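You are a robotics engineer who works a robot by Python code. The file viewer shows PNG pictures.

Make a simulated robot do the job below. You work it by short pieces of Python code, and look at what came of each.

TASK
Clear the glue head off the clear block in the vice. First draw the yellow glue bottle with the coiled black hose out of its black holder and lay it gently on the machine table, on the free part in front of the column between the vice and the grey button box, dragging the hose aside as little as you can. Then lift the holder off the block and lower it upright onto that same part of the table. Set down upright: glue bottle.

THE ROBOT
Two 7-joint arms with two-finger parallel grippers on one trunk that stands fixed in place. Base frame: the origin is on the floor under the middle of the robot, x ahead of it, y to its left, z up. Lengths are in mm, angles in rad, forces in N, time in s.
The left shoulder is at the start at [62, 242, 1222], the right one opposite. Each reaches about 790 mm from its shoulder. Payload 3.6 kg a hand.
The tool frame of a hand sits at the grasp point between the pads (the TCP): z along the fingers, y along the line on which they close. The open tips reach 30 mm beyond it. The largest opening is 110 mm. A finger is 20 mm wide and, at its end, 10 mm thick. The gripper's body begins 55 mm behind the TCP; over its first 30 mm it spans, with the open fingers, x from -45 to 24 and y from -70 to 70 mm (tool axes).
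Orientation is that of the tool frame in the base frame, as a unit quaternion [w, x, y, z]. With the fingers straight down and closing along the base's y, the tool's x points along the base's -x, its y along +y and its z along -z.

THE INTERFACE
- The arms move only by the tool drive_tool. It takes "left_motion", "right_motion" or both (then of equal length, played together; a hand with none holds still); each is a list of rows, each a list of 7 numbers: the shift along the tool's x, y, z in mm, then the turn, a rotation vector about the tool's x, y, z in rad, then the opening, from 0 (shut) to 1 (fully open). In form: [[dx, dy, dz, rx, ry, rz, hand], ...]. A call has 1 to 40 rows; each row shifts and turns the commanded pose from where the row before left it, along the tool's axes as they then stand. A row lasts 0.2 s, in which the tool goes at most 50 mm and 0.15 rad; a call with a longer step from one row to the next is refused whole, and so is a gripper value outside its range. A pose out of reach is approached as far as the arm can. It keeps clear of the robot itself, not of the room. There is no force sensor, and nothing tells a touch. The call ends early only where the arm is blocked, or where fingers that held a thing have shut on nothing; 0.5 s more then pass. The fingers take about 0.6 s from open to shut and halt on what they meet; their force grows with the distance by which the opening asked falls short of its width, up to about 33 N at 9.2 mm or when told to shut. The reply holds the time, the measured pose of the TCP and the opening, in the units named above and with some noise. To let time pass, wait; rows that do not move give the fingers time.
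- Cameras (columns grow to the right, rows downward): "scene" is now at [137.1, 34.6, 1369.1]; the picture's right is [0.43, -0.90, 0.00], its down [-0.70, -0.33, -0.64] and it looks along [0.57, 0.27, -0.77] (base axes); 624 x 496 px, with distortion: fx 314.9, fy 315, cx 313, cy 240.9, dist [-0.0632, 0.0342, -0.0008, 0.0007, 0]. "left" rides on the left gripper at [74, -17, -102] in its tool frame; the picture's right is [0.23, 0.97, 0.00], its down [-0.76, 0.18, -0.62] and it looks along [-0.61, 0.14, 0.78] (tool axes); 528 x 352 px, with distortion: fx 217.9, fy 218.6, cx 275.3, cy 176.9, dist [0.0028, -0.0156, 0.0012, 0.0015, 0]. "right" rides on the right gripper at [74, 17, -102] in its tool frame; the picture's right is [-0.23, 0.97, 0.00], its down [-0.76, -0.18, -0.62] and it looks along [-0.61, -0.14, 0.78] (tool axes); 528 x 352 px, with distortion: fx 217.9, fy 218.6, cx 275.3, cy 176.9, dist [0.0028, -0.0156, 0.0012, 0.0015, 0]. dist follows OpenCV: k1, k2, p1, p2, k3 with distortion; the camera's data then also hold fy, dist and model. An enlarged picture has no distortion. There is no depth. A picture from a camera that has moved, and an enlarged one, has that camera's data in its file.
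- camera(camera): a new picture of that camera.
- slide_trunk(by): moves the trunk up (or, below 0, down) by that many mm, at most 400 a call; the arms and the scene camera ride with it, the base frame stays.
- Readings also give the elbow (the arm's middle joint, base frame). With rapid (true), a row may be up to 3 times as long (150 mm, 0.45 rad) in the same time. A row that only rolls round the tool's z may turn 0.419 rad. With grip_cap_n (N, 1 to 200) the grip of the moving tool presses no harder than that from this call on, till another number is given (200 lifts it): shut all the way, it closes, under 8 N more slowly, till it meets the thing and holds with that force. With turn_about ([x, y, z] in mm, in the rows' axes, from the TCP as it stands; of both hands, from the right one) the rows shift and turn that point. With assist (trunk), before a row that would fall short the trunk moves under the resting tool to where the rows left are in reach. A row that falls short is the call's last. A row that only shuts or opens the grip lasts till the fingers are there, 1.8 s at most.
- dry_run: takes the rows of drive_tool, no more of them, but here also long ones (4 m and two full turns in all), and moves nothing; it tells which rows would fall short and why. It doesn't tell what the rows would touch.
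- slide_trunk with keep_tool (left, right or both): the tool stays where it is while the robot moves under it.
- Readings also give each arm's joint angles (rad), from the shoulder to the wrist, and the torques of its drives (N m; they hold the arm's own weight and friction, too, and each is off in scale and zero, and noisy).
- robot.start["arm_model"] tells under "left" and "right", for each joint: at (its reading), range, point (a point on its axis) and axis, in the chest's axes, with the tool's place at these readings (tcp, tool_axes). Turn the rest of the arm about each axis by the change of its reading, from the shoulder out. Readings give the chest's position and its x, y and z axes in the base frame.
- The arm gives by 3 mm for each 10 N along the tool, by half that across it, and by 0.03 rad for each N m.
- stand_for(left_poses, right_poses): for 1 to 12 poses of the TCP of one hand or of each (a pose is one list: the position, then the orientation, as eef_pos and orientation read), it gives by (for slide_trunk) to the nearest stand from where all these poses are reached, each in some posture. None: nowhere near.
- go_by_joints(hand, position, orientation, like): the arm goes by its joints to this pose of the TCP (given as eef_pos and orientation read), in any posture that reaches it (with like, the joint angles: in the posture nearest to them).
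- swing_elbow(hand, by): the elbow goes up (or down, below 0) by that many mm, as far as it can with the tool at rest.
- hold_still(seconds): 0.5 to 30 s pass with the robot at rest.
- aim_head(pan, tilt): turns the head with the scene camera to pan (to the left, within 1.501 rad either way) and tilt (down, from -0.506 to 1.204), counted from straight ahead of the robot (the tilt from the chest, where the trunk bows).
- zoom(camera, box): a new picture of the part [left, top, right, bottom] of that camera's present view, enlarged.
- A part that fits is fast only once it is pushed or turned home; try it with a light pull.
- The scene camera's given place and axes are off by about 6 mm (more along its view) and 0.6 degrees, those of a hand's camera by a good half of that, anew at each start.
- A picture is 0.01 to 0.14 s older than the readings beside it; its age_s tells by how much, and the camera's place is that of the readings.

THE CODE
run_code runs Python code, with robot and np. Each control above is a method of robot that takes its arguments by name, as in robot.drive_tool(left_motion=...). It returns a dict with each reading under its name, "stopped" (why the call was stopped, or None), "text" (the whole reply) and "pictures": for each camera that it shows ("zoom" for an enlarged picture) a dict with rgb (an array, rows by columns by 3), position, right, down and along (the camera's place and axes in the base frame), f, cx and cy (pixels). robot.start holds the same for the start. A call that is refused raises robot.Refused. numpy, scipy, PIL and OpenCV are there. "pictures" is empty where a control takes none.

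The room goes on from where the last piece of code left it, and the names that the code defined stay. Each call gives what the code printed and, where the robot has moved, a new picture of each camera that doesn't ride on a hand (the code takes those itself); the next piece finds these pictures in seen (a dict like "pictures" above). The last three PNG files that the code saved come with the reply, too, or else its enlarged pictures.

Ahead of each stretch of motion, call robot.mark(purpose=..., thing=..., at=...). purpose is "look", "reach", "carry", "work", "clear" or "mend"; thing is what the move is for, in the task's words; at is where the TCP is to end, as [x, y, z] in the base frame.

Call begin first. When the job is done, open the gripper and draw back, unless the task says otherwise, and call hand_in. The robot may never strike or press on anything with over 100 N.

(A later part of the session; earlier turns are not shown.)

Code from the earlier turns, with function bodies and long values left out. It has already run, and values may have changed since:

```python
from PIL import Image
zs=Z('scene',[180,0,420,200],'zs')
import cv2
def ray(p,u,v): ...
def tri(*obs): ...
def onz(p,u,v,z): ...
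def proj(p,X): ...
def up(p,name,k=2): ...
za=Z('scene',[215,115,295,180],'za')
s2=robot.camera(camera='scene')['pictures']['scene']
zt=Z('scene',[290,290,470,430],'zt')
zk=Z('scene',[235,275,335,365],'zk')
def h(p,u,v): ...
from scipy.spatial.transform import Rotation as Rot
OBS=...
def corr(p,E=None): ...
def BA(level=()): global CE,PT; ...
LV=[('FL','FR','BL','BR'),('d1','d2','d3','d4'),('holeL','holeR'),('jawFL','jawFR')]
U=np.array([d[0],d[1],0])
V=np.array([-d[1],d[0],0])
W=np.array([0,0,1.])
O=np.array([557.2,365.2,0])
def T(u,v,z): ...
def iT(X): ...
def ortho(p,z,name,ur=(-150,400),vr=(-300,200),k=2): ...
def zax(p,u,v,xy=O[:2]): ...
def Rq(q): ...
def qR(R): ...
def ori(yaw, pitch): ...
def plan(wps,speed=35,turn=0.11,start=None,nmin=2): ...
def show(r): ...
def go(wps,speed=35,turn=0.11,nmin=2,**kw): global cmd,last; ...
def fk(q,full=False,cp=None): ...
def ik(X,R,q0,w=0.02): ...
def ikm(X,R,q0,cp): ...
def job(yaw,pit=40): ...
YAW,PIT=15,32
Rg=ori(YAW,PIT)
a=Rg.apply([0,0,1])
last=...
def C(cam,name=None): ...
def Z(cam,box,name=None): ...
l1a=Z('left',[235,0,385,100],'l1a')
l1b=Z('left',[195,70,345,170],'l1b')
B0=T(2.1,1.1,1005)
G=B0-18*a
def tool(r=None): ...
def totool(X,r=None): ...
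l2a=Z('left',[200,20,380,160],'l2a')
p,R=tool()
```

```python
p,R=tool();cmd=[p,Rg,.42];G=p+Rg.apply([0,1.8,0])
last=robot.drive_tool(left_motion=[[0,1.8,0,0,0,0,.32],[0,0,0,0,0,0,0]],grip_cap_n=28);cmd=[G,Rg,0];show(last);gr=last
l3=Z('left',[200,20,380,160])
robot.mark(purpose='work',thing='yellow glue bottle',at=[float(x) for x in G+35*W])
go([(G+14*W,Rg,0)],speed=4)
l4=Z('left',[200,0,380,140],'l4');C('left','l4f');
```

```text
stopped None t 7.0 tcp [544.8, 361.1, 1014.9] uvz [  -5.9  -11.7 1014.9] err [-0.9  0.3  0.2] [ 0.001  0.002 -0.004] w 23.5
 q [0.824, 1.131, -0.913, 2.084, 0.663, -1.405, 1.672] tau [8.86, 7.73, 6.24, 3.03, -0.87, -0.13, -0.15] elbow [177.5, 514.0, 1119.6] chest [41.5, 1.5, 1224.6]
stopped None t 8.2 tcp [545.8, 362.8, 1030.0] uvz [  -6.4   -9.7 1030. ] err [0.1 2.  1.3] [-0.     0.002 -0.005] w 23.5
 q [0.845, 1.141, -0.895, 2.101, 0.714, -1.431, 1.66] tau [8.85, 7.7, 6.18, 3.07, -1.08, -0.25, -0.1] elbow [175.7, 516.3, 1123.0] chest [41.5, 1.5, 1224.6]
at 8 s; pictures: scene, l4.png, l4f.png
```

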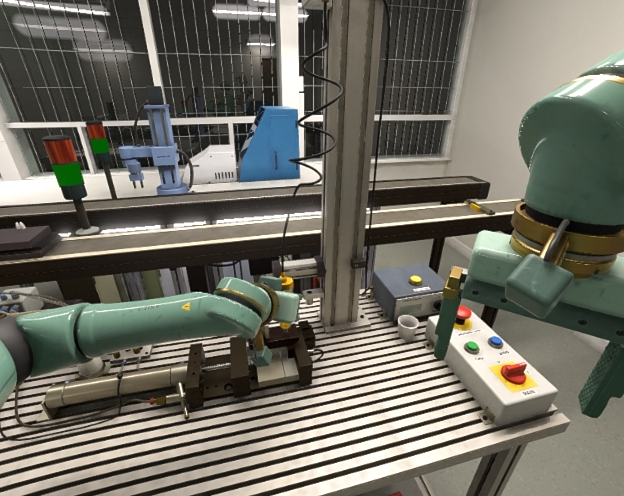

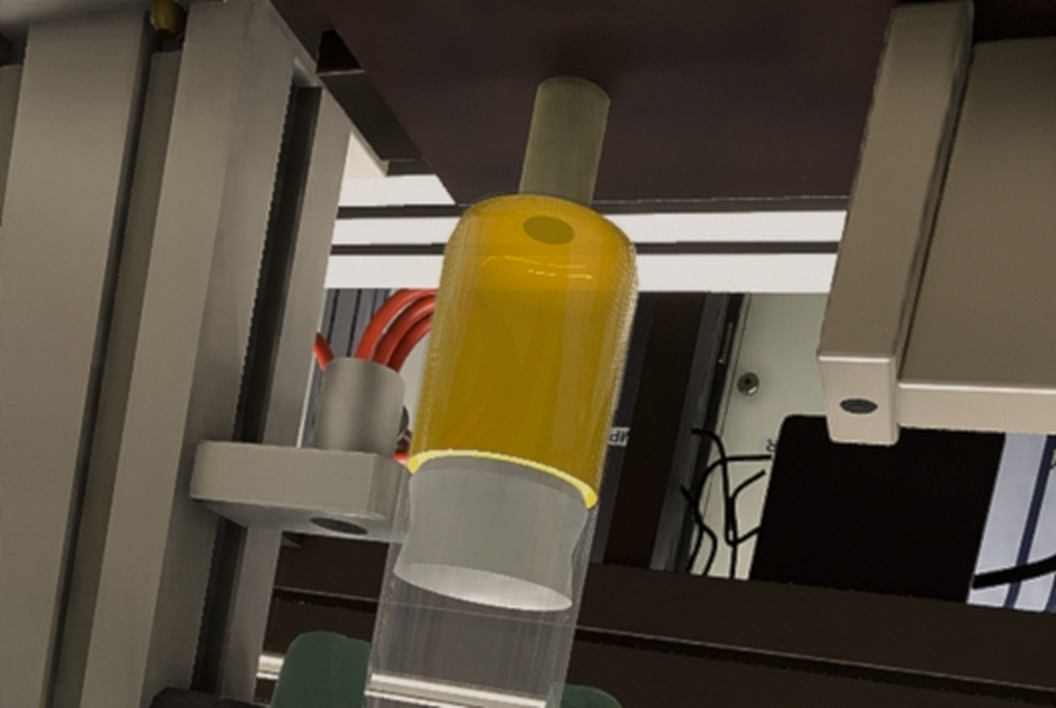

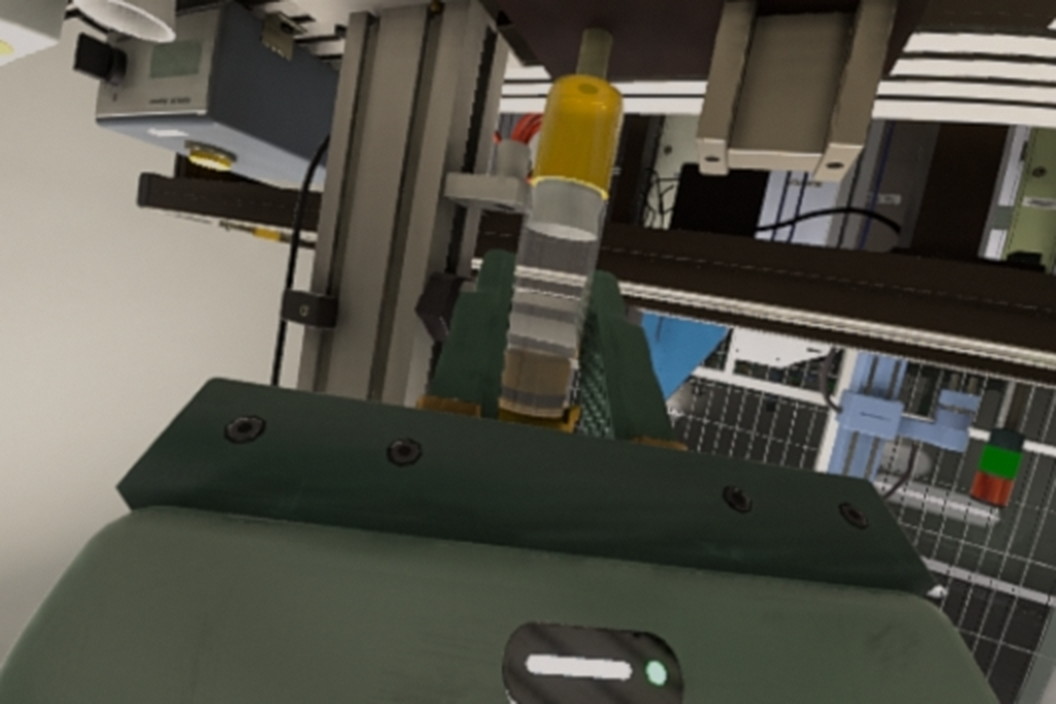

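```python
go([(G+45*W+np.array([0,-1.2,0]),Rg,0)],speed=8)
l5=Z('left',[200,0,380,140],'l5');C('left','l5f');r5=Z('right',[428,60,528,160],'r5')
```

```text
stopped None t 9.6 tcp [545.1, 360.8, 1060.3] uvz [  -5.5  -11.7 1060.3] err [-0.6  1.2  0.6] [ 0.002 -0.001 -0.004] w 23.6
 q [0.899, 1.147, -0.859, 2.131, 0.817, -1.504, 1.641] tau [8.85, 7.09, 5.99, 2.39, -0.85, -0.15, -0.12] elbow [179.1, 518.0, 1134.2] chest [41.4, 1.5, 1224.6]
at 10 s; pictures: scene, l5.png, l5f.png, r5.png
```

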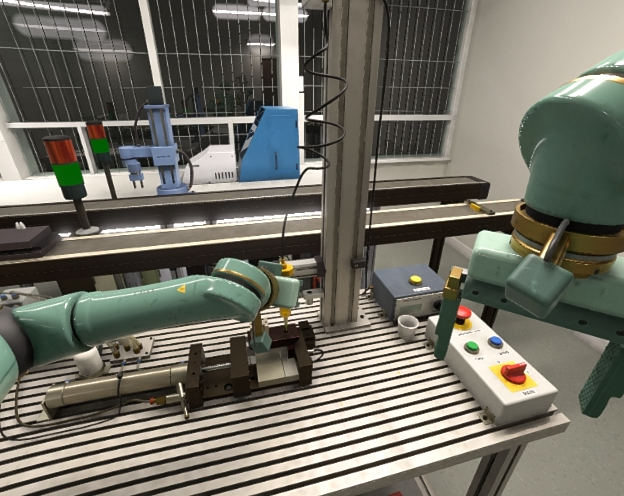

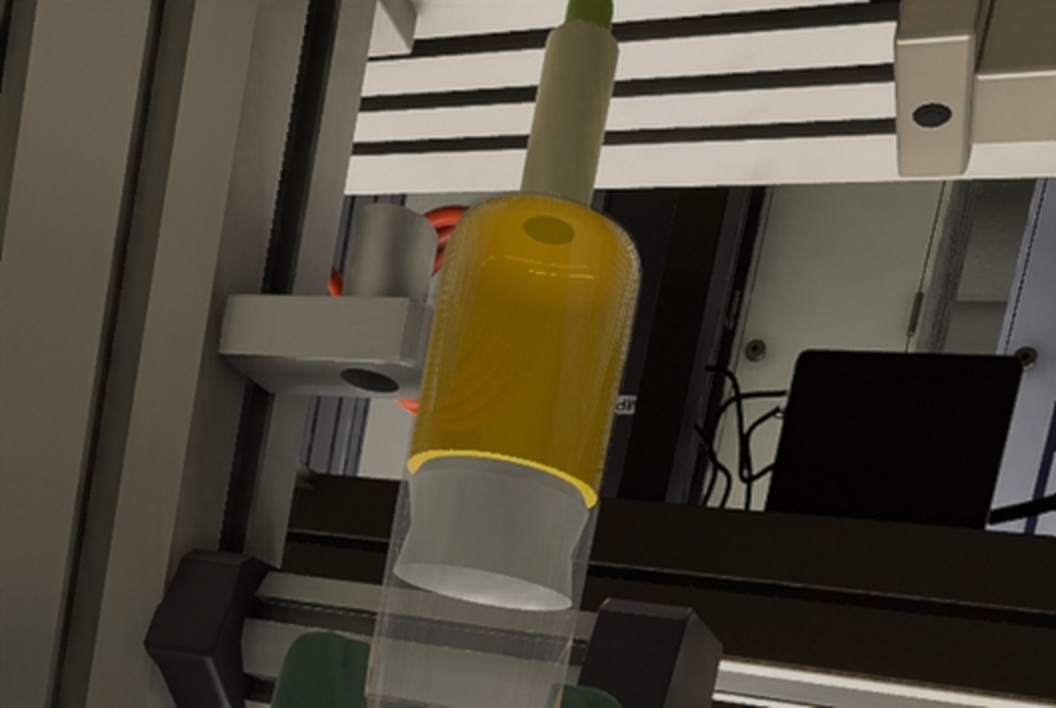

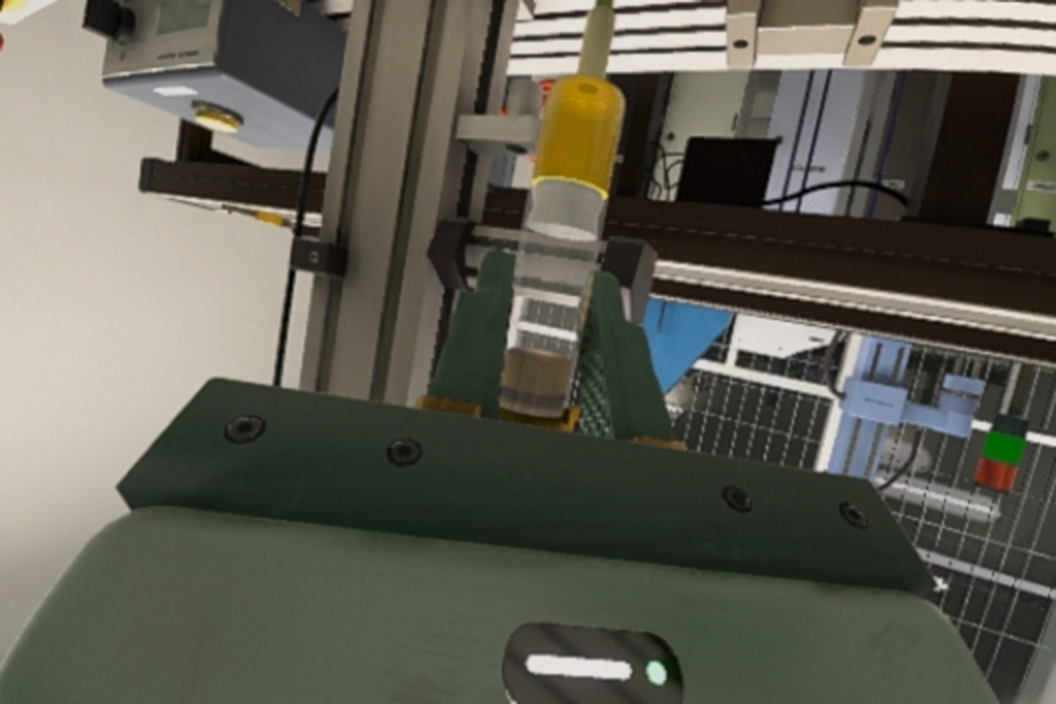

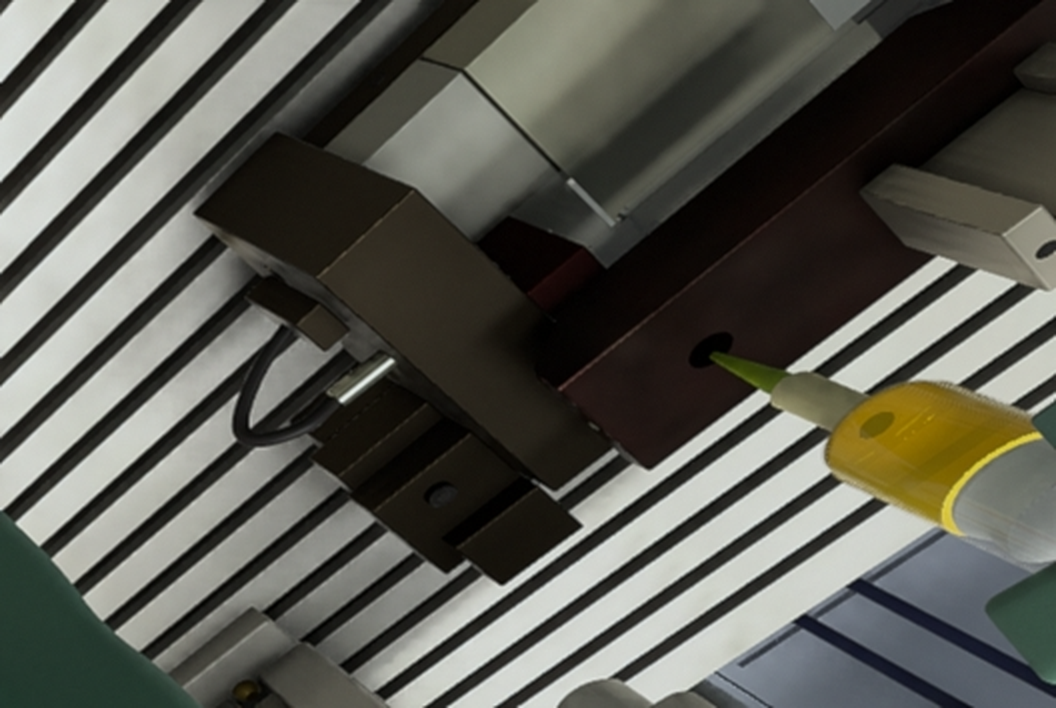

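```python
p,R=tool();ax=(B0+p-np.array(gr['left_eef_pos']))
print('axis',iT(ax),'tip',zax(*h(r5,711,355),xy=ax[:2]),'hub end',zax(*h(r5,783,388),xy=ax[:2]))
zt1=Z('scene',[290,0,370,64],'zt1');zt2=Z('scene',[250,215,330,279],'zt2');zt3=Z('scene',[500,385,580,449],'zt3')
print(zt1['f'],zt2['f'])
```

```text
axis [   2.5    1.1 1050.4] tip [  2.5   1.1 940.2] hub end [  2.7   1.1 960.7]
2325.4 2435.7
at 10 s; pictures: zt1.png, zt2.png, zt3.png
```

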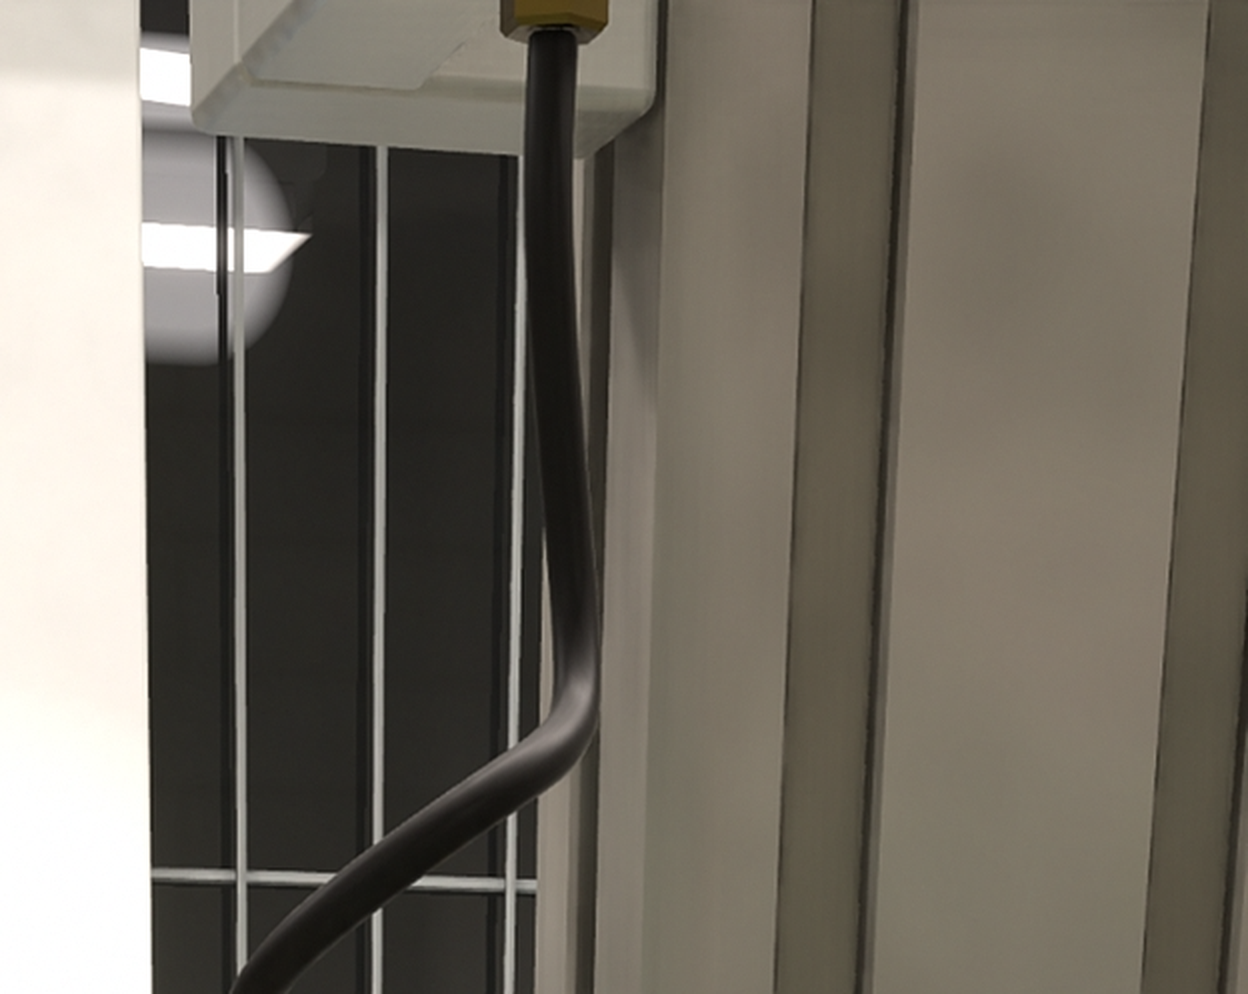

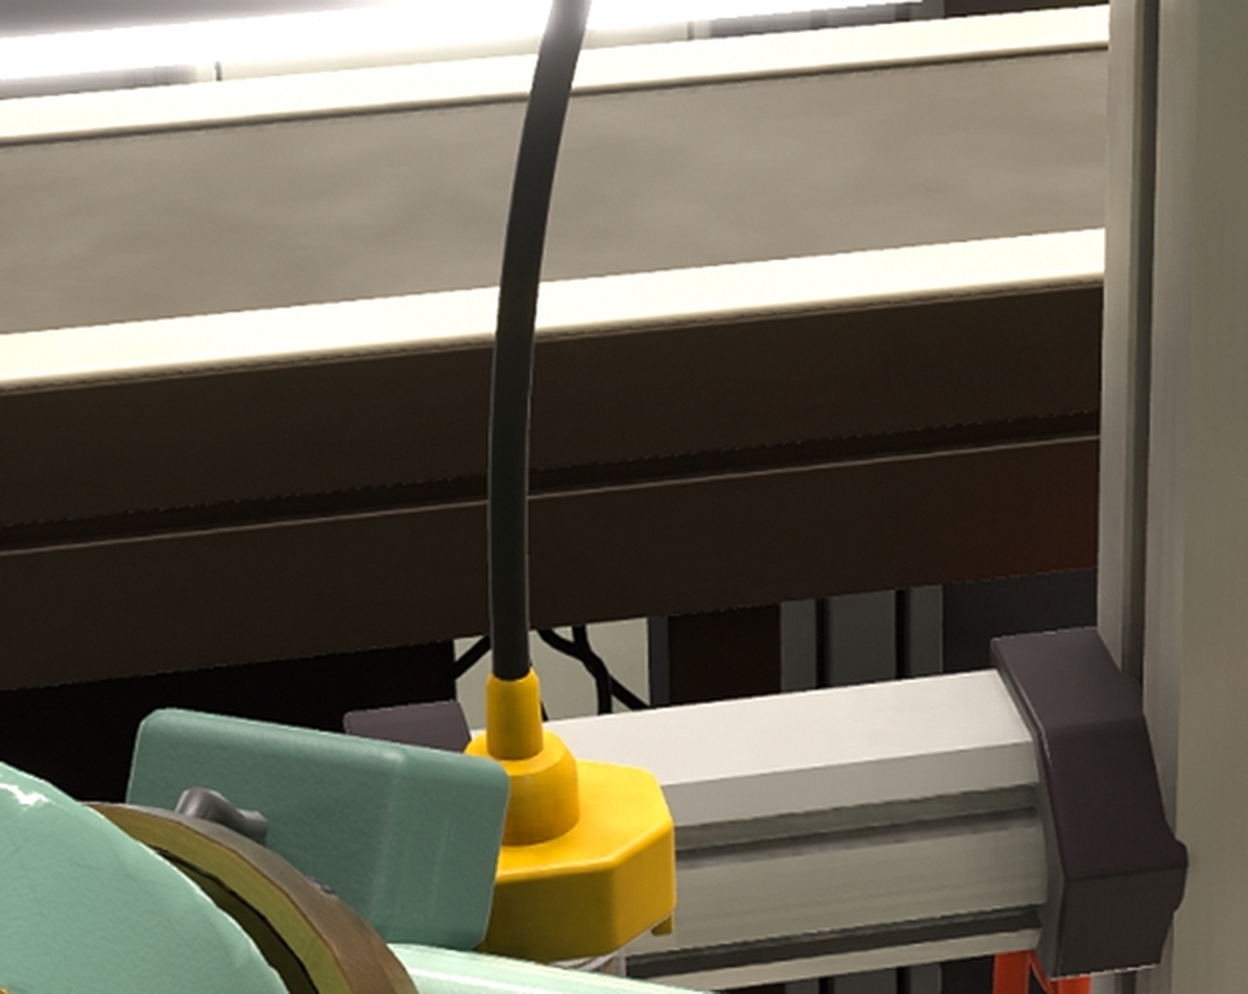

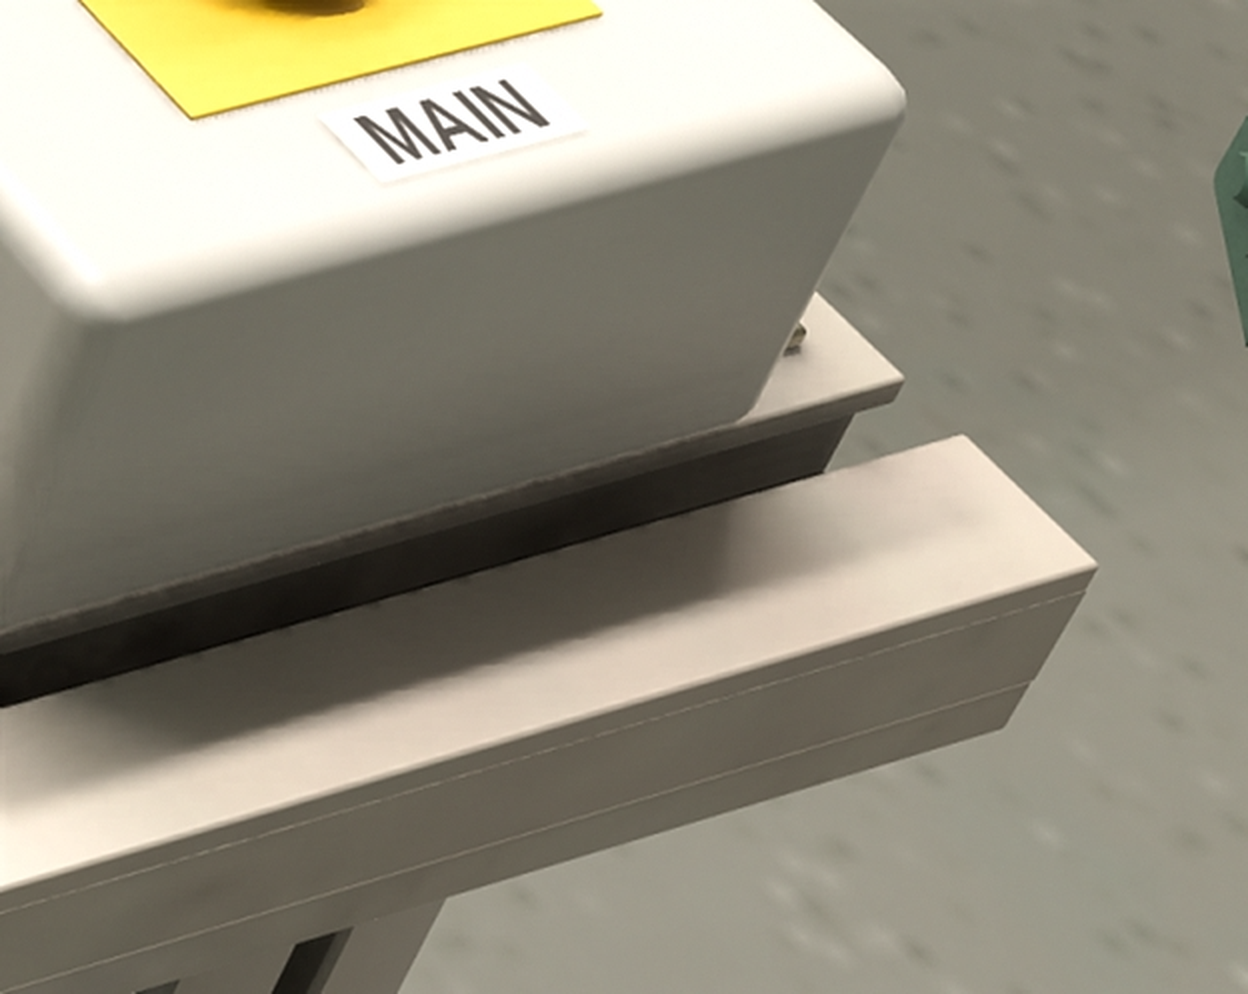

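```python
hd=np.array([np.cos(np.radians(YAW)),np.sin(np.radians(YAW)),0]);sd=np.cross(W,hd)
for uv in [(397,240),(425,198),(575,172),(652,183),(679,228),(625,282),(490,303),(412,292)]:
    X=onz(*h(corr(za),*uv),1051.5)-B0;print(round(X@hd,1),round(X@sd,1))
q=corr(zt1);o,d=ray(*h(q,553,35));print('anchor',iT(o+d*422/(d@q['along'])))
def onv(p,u,v,vv):
    o,d=ray(corr(p),u,v);return iT(o+d*(vv-(o-O)@V)/(d@V))
print('col',iT(onz(*h(corr(zt),232,255),870)),iT(onz(*h(corr(zt),457,218),870)),'clip',onv(zs,372,263,55),'bar r',onv(*h(zt2,1065,880),66),onv(*h(zt2,1030,720),75))
def boxpts(x,y,z): return np.array([[i,j,k] for i in x for j in y for k in z],float)
def overlay(p,pos,R,name,crop,k=4):
    im=cv2.resize(p['rgb'],None,fx=k,fy=k,interpolation=cv2.INTER_CUBIC)
    for bx,col in ((boxpts((-45,24),(-70,70),(-55,-85)),(255,0,0)),(boxpts((-45,30),(-75,75),(-85,-115)),(0,0,255)),(boxpts((-45,45),(-45,45),(-115,-240)),(255,255,0))):
        P=[tuple(((proj(corr(p),pos+R.apply(b))+.5)*k).astype(int)) for b in bx]
        for i in range(8):
            for j in (1,2,4):
                if i<i^j: cv2.line(im,tuple(map(int,P[i])),tuple(map(int,P[i^j])),col,1)
    Image.fromarray(im[crop[1]*k:crop[3]*k,crop[0]*k:crop[2]*k]).save(name+'.png')
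overlay(s2,np.array(robot.start['left_eef_pos']),Rq(robot.start['left_orientation']),'ov1',(0,0,260,300),3)
s5=C('scene');overlay(s5,*tool(),'ov2',(120,220,340,380),5)
```

```text
-2.9 14.6
7.0 14.3
16.3 -2.2
15.7 -12.4
6.3 -18.7
-6.5 -15.6
-14.1 -0.9
-13.6 9.1
anchor [  71.3  -13.1 1517.8]
col [107.4  70.6 870. ] [195.8  70.2 870. ] clip [ 175.9   55.  1047.4] bar r [  89.5   66.  1036.9] [  86.4   75.  1058.9]
at 10 s; pictures: ov1.png, ov2.png
```

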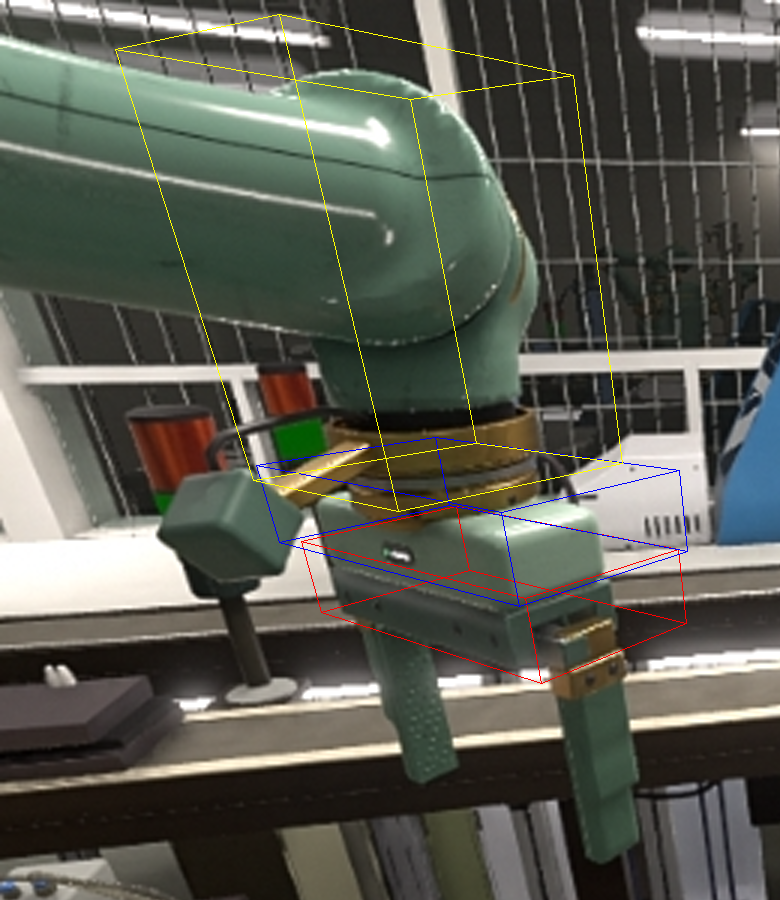

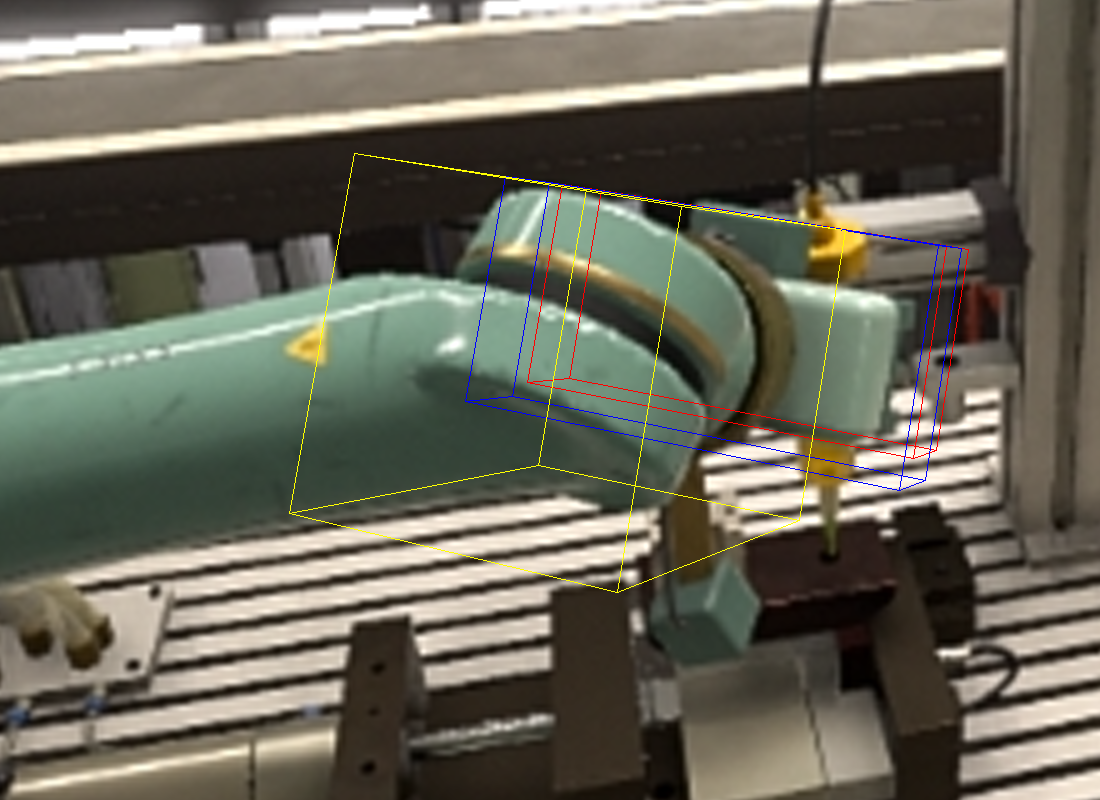

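```python
AT=Rg.inv().apply(B0-np.array(gr['left_eef_pos']));AT[1]=0;UPT=Rg.inv().apply(W);print(AT,UPT)
def wp(u,v,z,yaw,pit,g=0):
    R=ori(yaw,pit);return (T(u,v,z)-R.apply(AT),R,g)
OB={'column':((107,196),(70,160),(860,1700)),'clip':((160,200),(52,70),(1030,1065)),'bar':((-15,107),(64,115),(1005,1065)),'bracket':((58,107),(68,100),(940,975)),'colbase':((107,232),(52,170),(860,871)),
'vice':((-260,40),(-80,45),(860,916)),'vice2':((40,78),(-45,50),(860,915)),'holder':((-79,28),(-20,23),(914,937)),'hbr':((-73,-33),(-10,13),(937,972)),'cup':((273,325),(-26,26),(860,915)),'box':((340,450),(-255,-15),(860,975))}
def grid(x,y,z,n=5): return boxpts(np.linspace(*x,n),np.linspace(*y,n),np.linspace(*z,n))
def handpts(g):
    cyl=np.array([[50*np.cos(t),50*np.sin(t),z] for t in np.linspace(0,6.28,16) for z in np.linspace(-115,-225,6)])
    w=g*55
    return np.vstack([grid((-24,24),(-70,70),(-55,-115)),grid((-45,0),(-28,28),(-55,-115)),grid((55,100),(-40,5),(-85,-135)),cyl,[[0,0,-245]],grid((-10,10),(w,w+12),(-55,30)),grid((-10,10),(-w,-w-12),(-55,30))])
def clear(rows,start=None,extra=None,skip=()):
    p,R,_=start or cmd;best={}
    for i,r in enumerate(rows):
        p=p+R.apply(r[:3]);R=R*Rot.from_rotvec(r[3:6])
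        for nm,pts in (('hand',handpts(r[6])),('load',extra)):
            if pts is None: continue
            X=p+R.apply(pts)-O;X=np.c_[X@U,X@V,X[:,2]]
            for n,b in OB.items():
                if n in skip: continue
                b=np.array(b);d=np.linalg.norm(np.maximum(0,np.maximum(b[:,0]-X,X-b[:,1])),axis=1).min()
                if d<best.get((nm,n),(45,))[0]: best[(nm,n)]=(round(d),i)
    return best
bot=np.array([AT+s*UPT for s in np.linspace(-110,67,12)])
wps=[wp(3,1,1066,15,32),wp(70,-42,1060,32,45),wp(145,-72,990,72,85),wp(178,-76,918,98,116),wp(180,-76,890,100,120)]
rows=plan(wps,speed=22,turn=.1);print(len(rows),np.abs(np.array(rows)).max(0).round(2));print(clear(rows,extra=bot))
print(robot.dry_run(left_motion=rows+plan([wp(180,-76,874,100,120)],start=wps[-1]))['text'])
p,R,_=cmd
for r in rows:
    p=p+R.apply(r[:3]);R=R*Rot.from_rotvec(r[3:6]);print(iT(p+R.apply(bot[0])),iT(p+R.apply(bot[-1])),iT(p+R.apply([0,0,-190])))
```

```text
[ 0.42403167  0.         18.00349863] [-8.48048096e-01  1.38777878e-17 -5.29919264e-01]
24 [ 9.58 29.6  15.75  0.06  0.08  0.07  0.  ]
{('hand', 'bar'): (29, 23), ('load', 'vice'): (35, 0), ('load', 'holder'): (14, 0), ('load', 'hbr'): (36, 0), ('load', 'vice2'): (39, 3), ('hand', 'clip'): (24, 21), ('hand', 'column'): (33, 23), ('hand', 'vice2'): (30, 23)}
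every row is in reach
[  3.    1.  951.2] [3.0000e+00 1.0000e+00 1.1282e+03] [ -85.3 -151.4 1171.8]
[  3.8  -3.6 955.6] [   5.6    1.2 1132.5] [ -76.6 -153.2 1181.1]
[ 18.3 -21.5 954.6] [  23.3   -6.5 1130.9] [ -45.4 -163.8 1190. ]
[ 41.1 -43.9 953.7] [  48.4  -18.5 1128.7] [  -6.4 -177.  1198.1]
[ 60.9 -62.6 953. ] [  69.7  -26.7 1126.1] [  29.1 -184.8 1205.5]
[ 74.4 -75.2 952.2] [  80.2  -26.9 1122.4] [  50.8 -181.7 1212.6]
[ 88.  -87.1 950.5] [  88.4  -26.4 1116.7] [  68.7 -175.8 1217.8]
[101.1 -98.4 947.9] [  95.6  -25.9 1109.2] [  85.  -168.6 1220.8]
[ 114.  -108.9  944.6] [ 101.6  -25.4 1100.2] [  99.7 -160.  1221.9]
[ 126.6 -118.5  941. ] [ 106.7  -25.  1090. ] [ 112.6 -150.2 1221.2]
[ 138.9 -127.2  937.1] [ 110.9  -24.7 1078.7] [ 123.9 -139.4 1218.8]
[ 150.9 -134.7  933.3] [ 114.3  -24.4 1066.8] [ 133.6 -127.5 1215. ]
[ 162.6 -141.2  929.6] [ 117.1  -24.3 1054.5] [ 141.7 -114.7 1209.9]
[ 174.1 -146.5  926.4] [ 119.2  -24.3 1042. ] [ 148.2 -101.2 1203.8]
[ 185.4 -150.5  923.7] [ 120.8  -24.3 1029.7] [ 152.8  -87.2 1196.9]
[ 199.5 -152.4  922.3] [ 121.7  -24.7 1017.1] [ 148.8  -75.6 1189.2]
[ 213.1 -153.2  921.3] [ 122.7  -25.5 1004.1] [ 143.9  -64.4 1180.1]
[ 226.  -152.9  920.1] [123.7 -26.8 990.4] [ 138.1  -53.8 1169.3]
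[ 238.  -151.6  918.4] [124.6 -28.4 975.8] [ 131.2  -44.  1156.5]
[ 248.8 -149.2  915.7] [125.1 -30.5 959.9] [ 123.3  -35.  1141.3]
[ 258.2 -145.8  911.7] [125.2 -33.1 942.5] [ 114.2  -27.1 1123.5]
[ 265.6 -141.8  905.6] [124.9 -35.9 923.3] [ 104.3  -20.4 1102.9]
[ 268.7 -140.1  893.4] [125.2 -37.  903.4] [  97.9  -17.4 1081.7]
[ 270.  -139.2  886.2] [125.2 -37.5 892.3] [  94.6  -16.  1069.9]
at 10 s; pictures: scene
```

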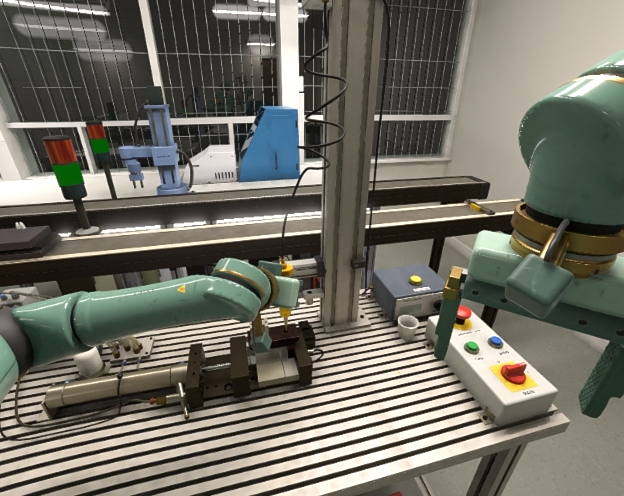

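```python
robot.mark(purpose='carry',thing='yellow glue bottle',at=[float(x) for x in wp(180,-76,875,100,120)[0]])
go(wps[:3],speed=22,turn=.11)
l6=C('left','l6');s6=Z('scene',[130,0,530,440],'s6');r6=Z('right',[300,20,528,210],'r6')
```

```text
stopped None t 13.1 tcp [606.1, 211.2, 1008.7] uvz [ 143.4  -74.5 1008.7] err [-2.6  0.5  0.7] [ 0.001  0.004 -0.001] w 23.6
 q [1.349, 0.354, -0.962, 1.094, 1.843, -2.353, 2.684] tau [15.0, 0.73, 4.27, 4.92, -0.17, -0.11, -0.1] elbow [351.6, 328.5, 1138.4] chest [42.7, 0.3, 1222.9]
at 13 s; pictures: scene, l6.png, s6.png, r6.png
```

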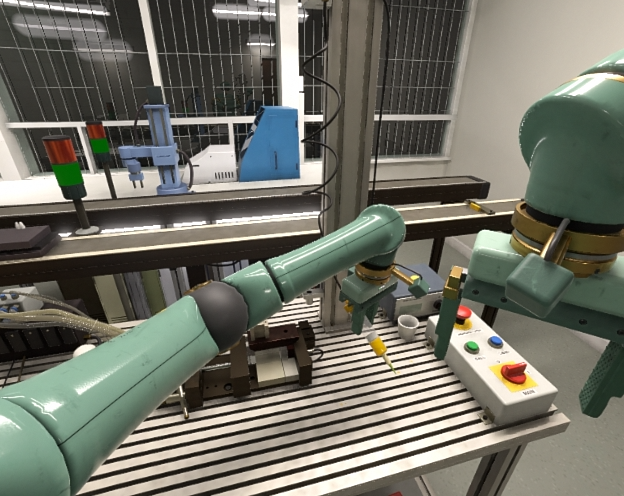

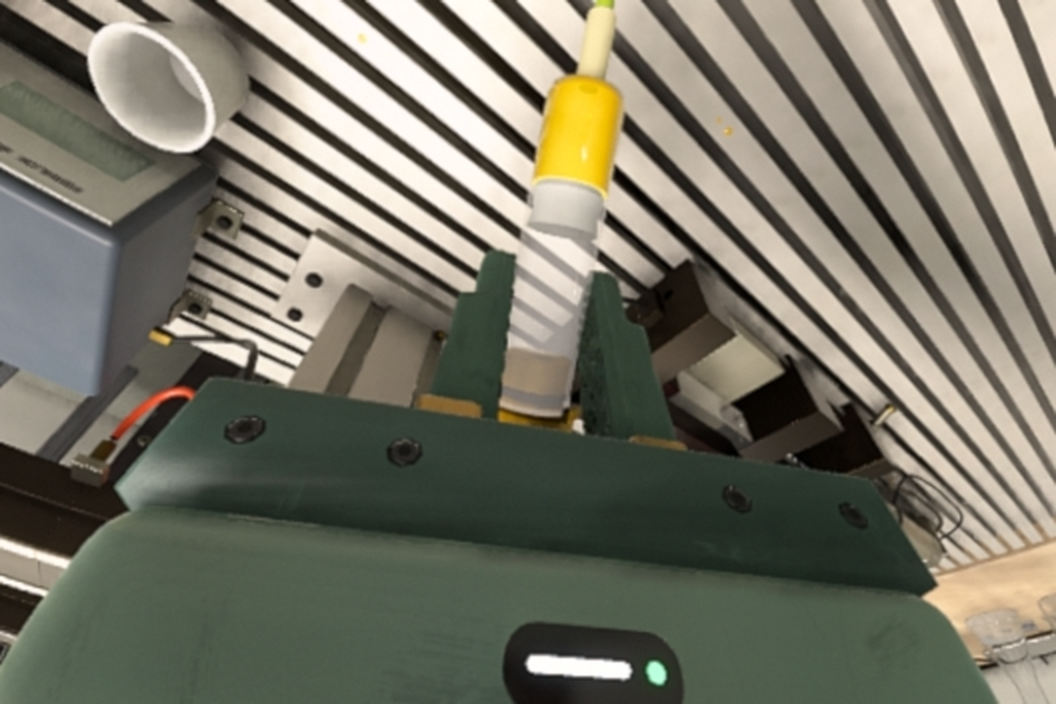

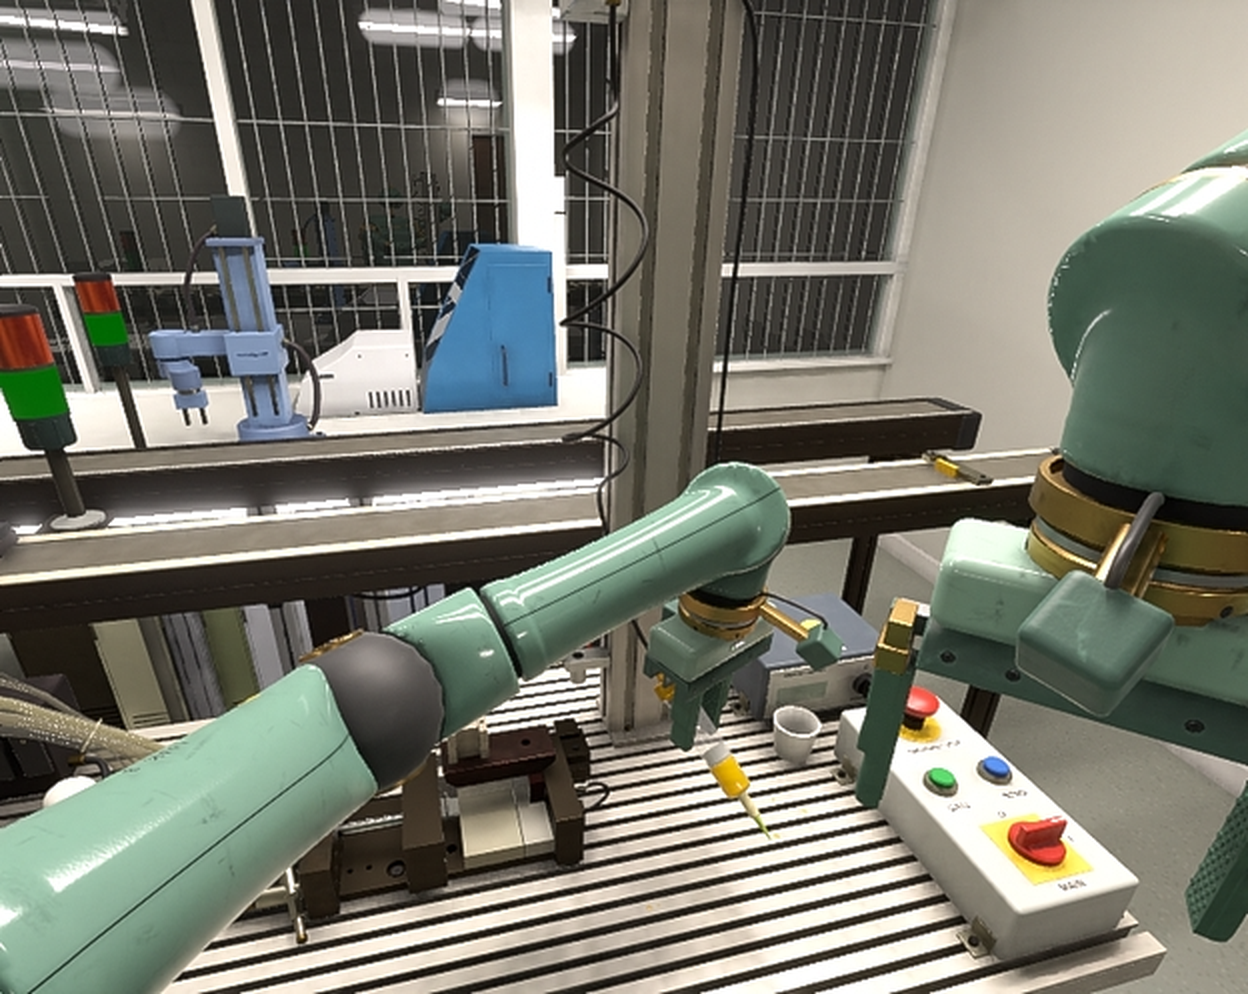

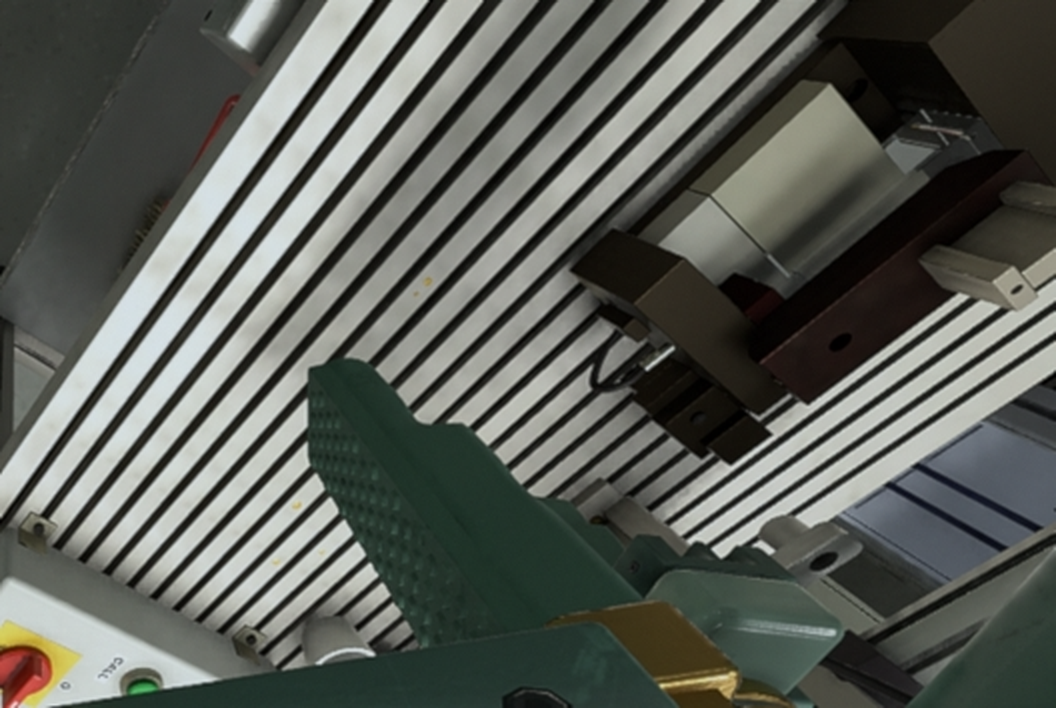

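```python
go(wps[3:],speed=22,turn=.11)
l7=C('left','l7');s7=Z('scene',[130,0,530,440],'s7');s7b=Z('scene',[290,280,440,400],'s7b')
for n in ('d1','d2','d3','d4','jawbot','jawFR'): print(n,(proj(corr(l6),PT[n])*2+.5).round(),(proj(corr(l7),PT[n])*2+.5).round())
```

```text
stopped None t 15.2 tcp [630.7, 192.3, 905.8] uvz [174.1 -70.5 905.8] err [ 1.3 -1.2  0.4] [ 0.001  0.003 -0.001] w 23.6
 q [1.115, 0.333, -0.675, 0.815, 1.737, -1.714, 2.45] tau [14.68, 2.2, 2.9, 7.13, 0.52, 0.38, -0.07] elbow [326.5, 327.1, 1081.7] chest [42.6, 0.3, 1222.9]
d1 [726. 128.] [763. 441.]
d2 [442. -21.] [543. 159.]
d3 [330. -51.] [441.  67.]
d4 [359.  36.] [415. 154.]
jawbot [686. 257.] [674. 583.]
jawFR [707. 311.] [738. 694.]
at 15 s; pictures: scene, l7.png, s7.png, s7b.png
```

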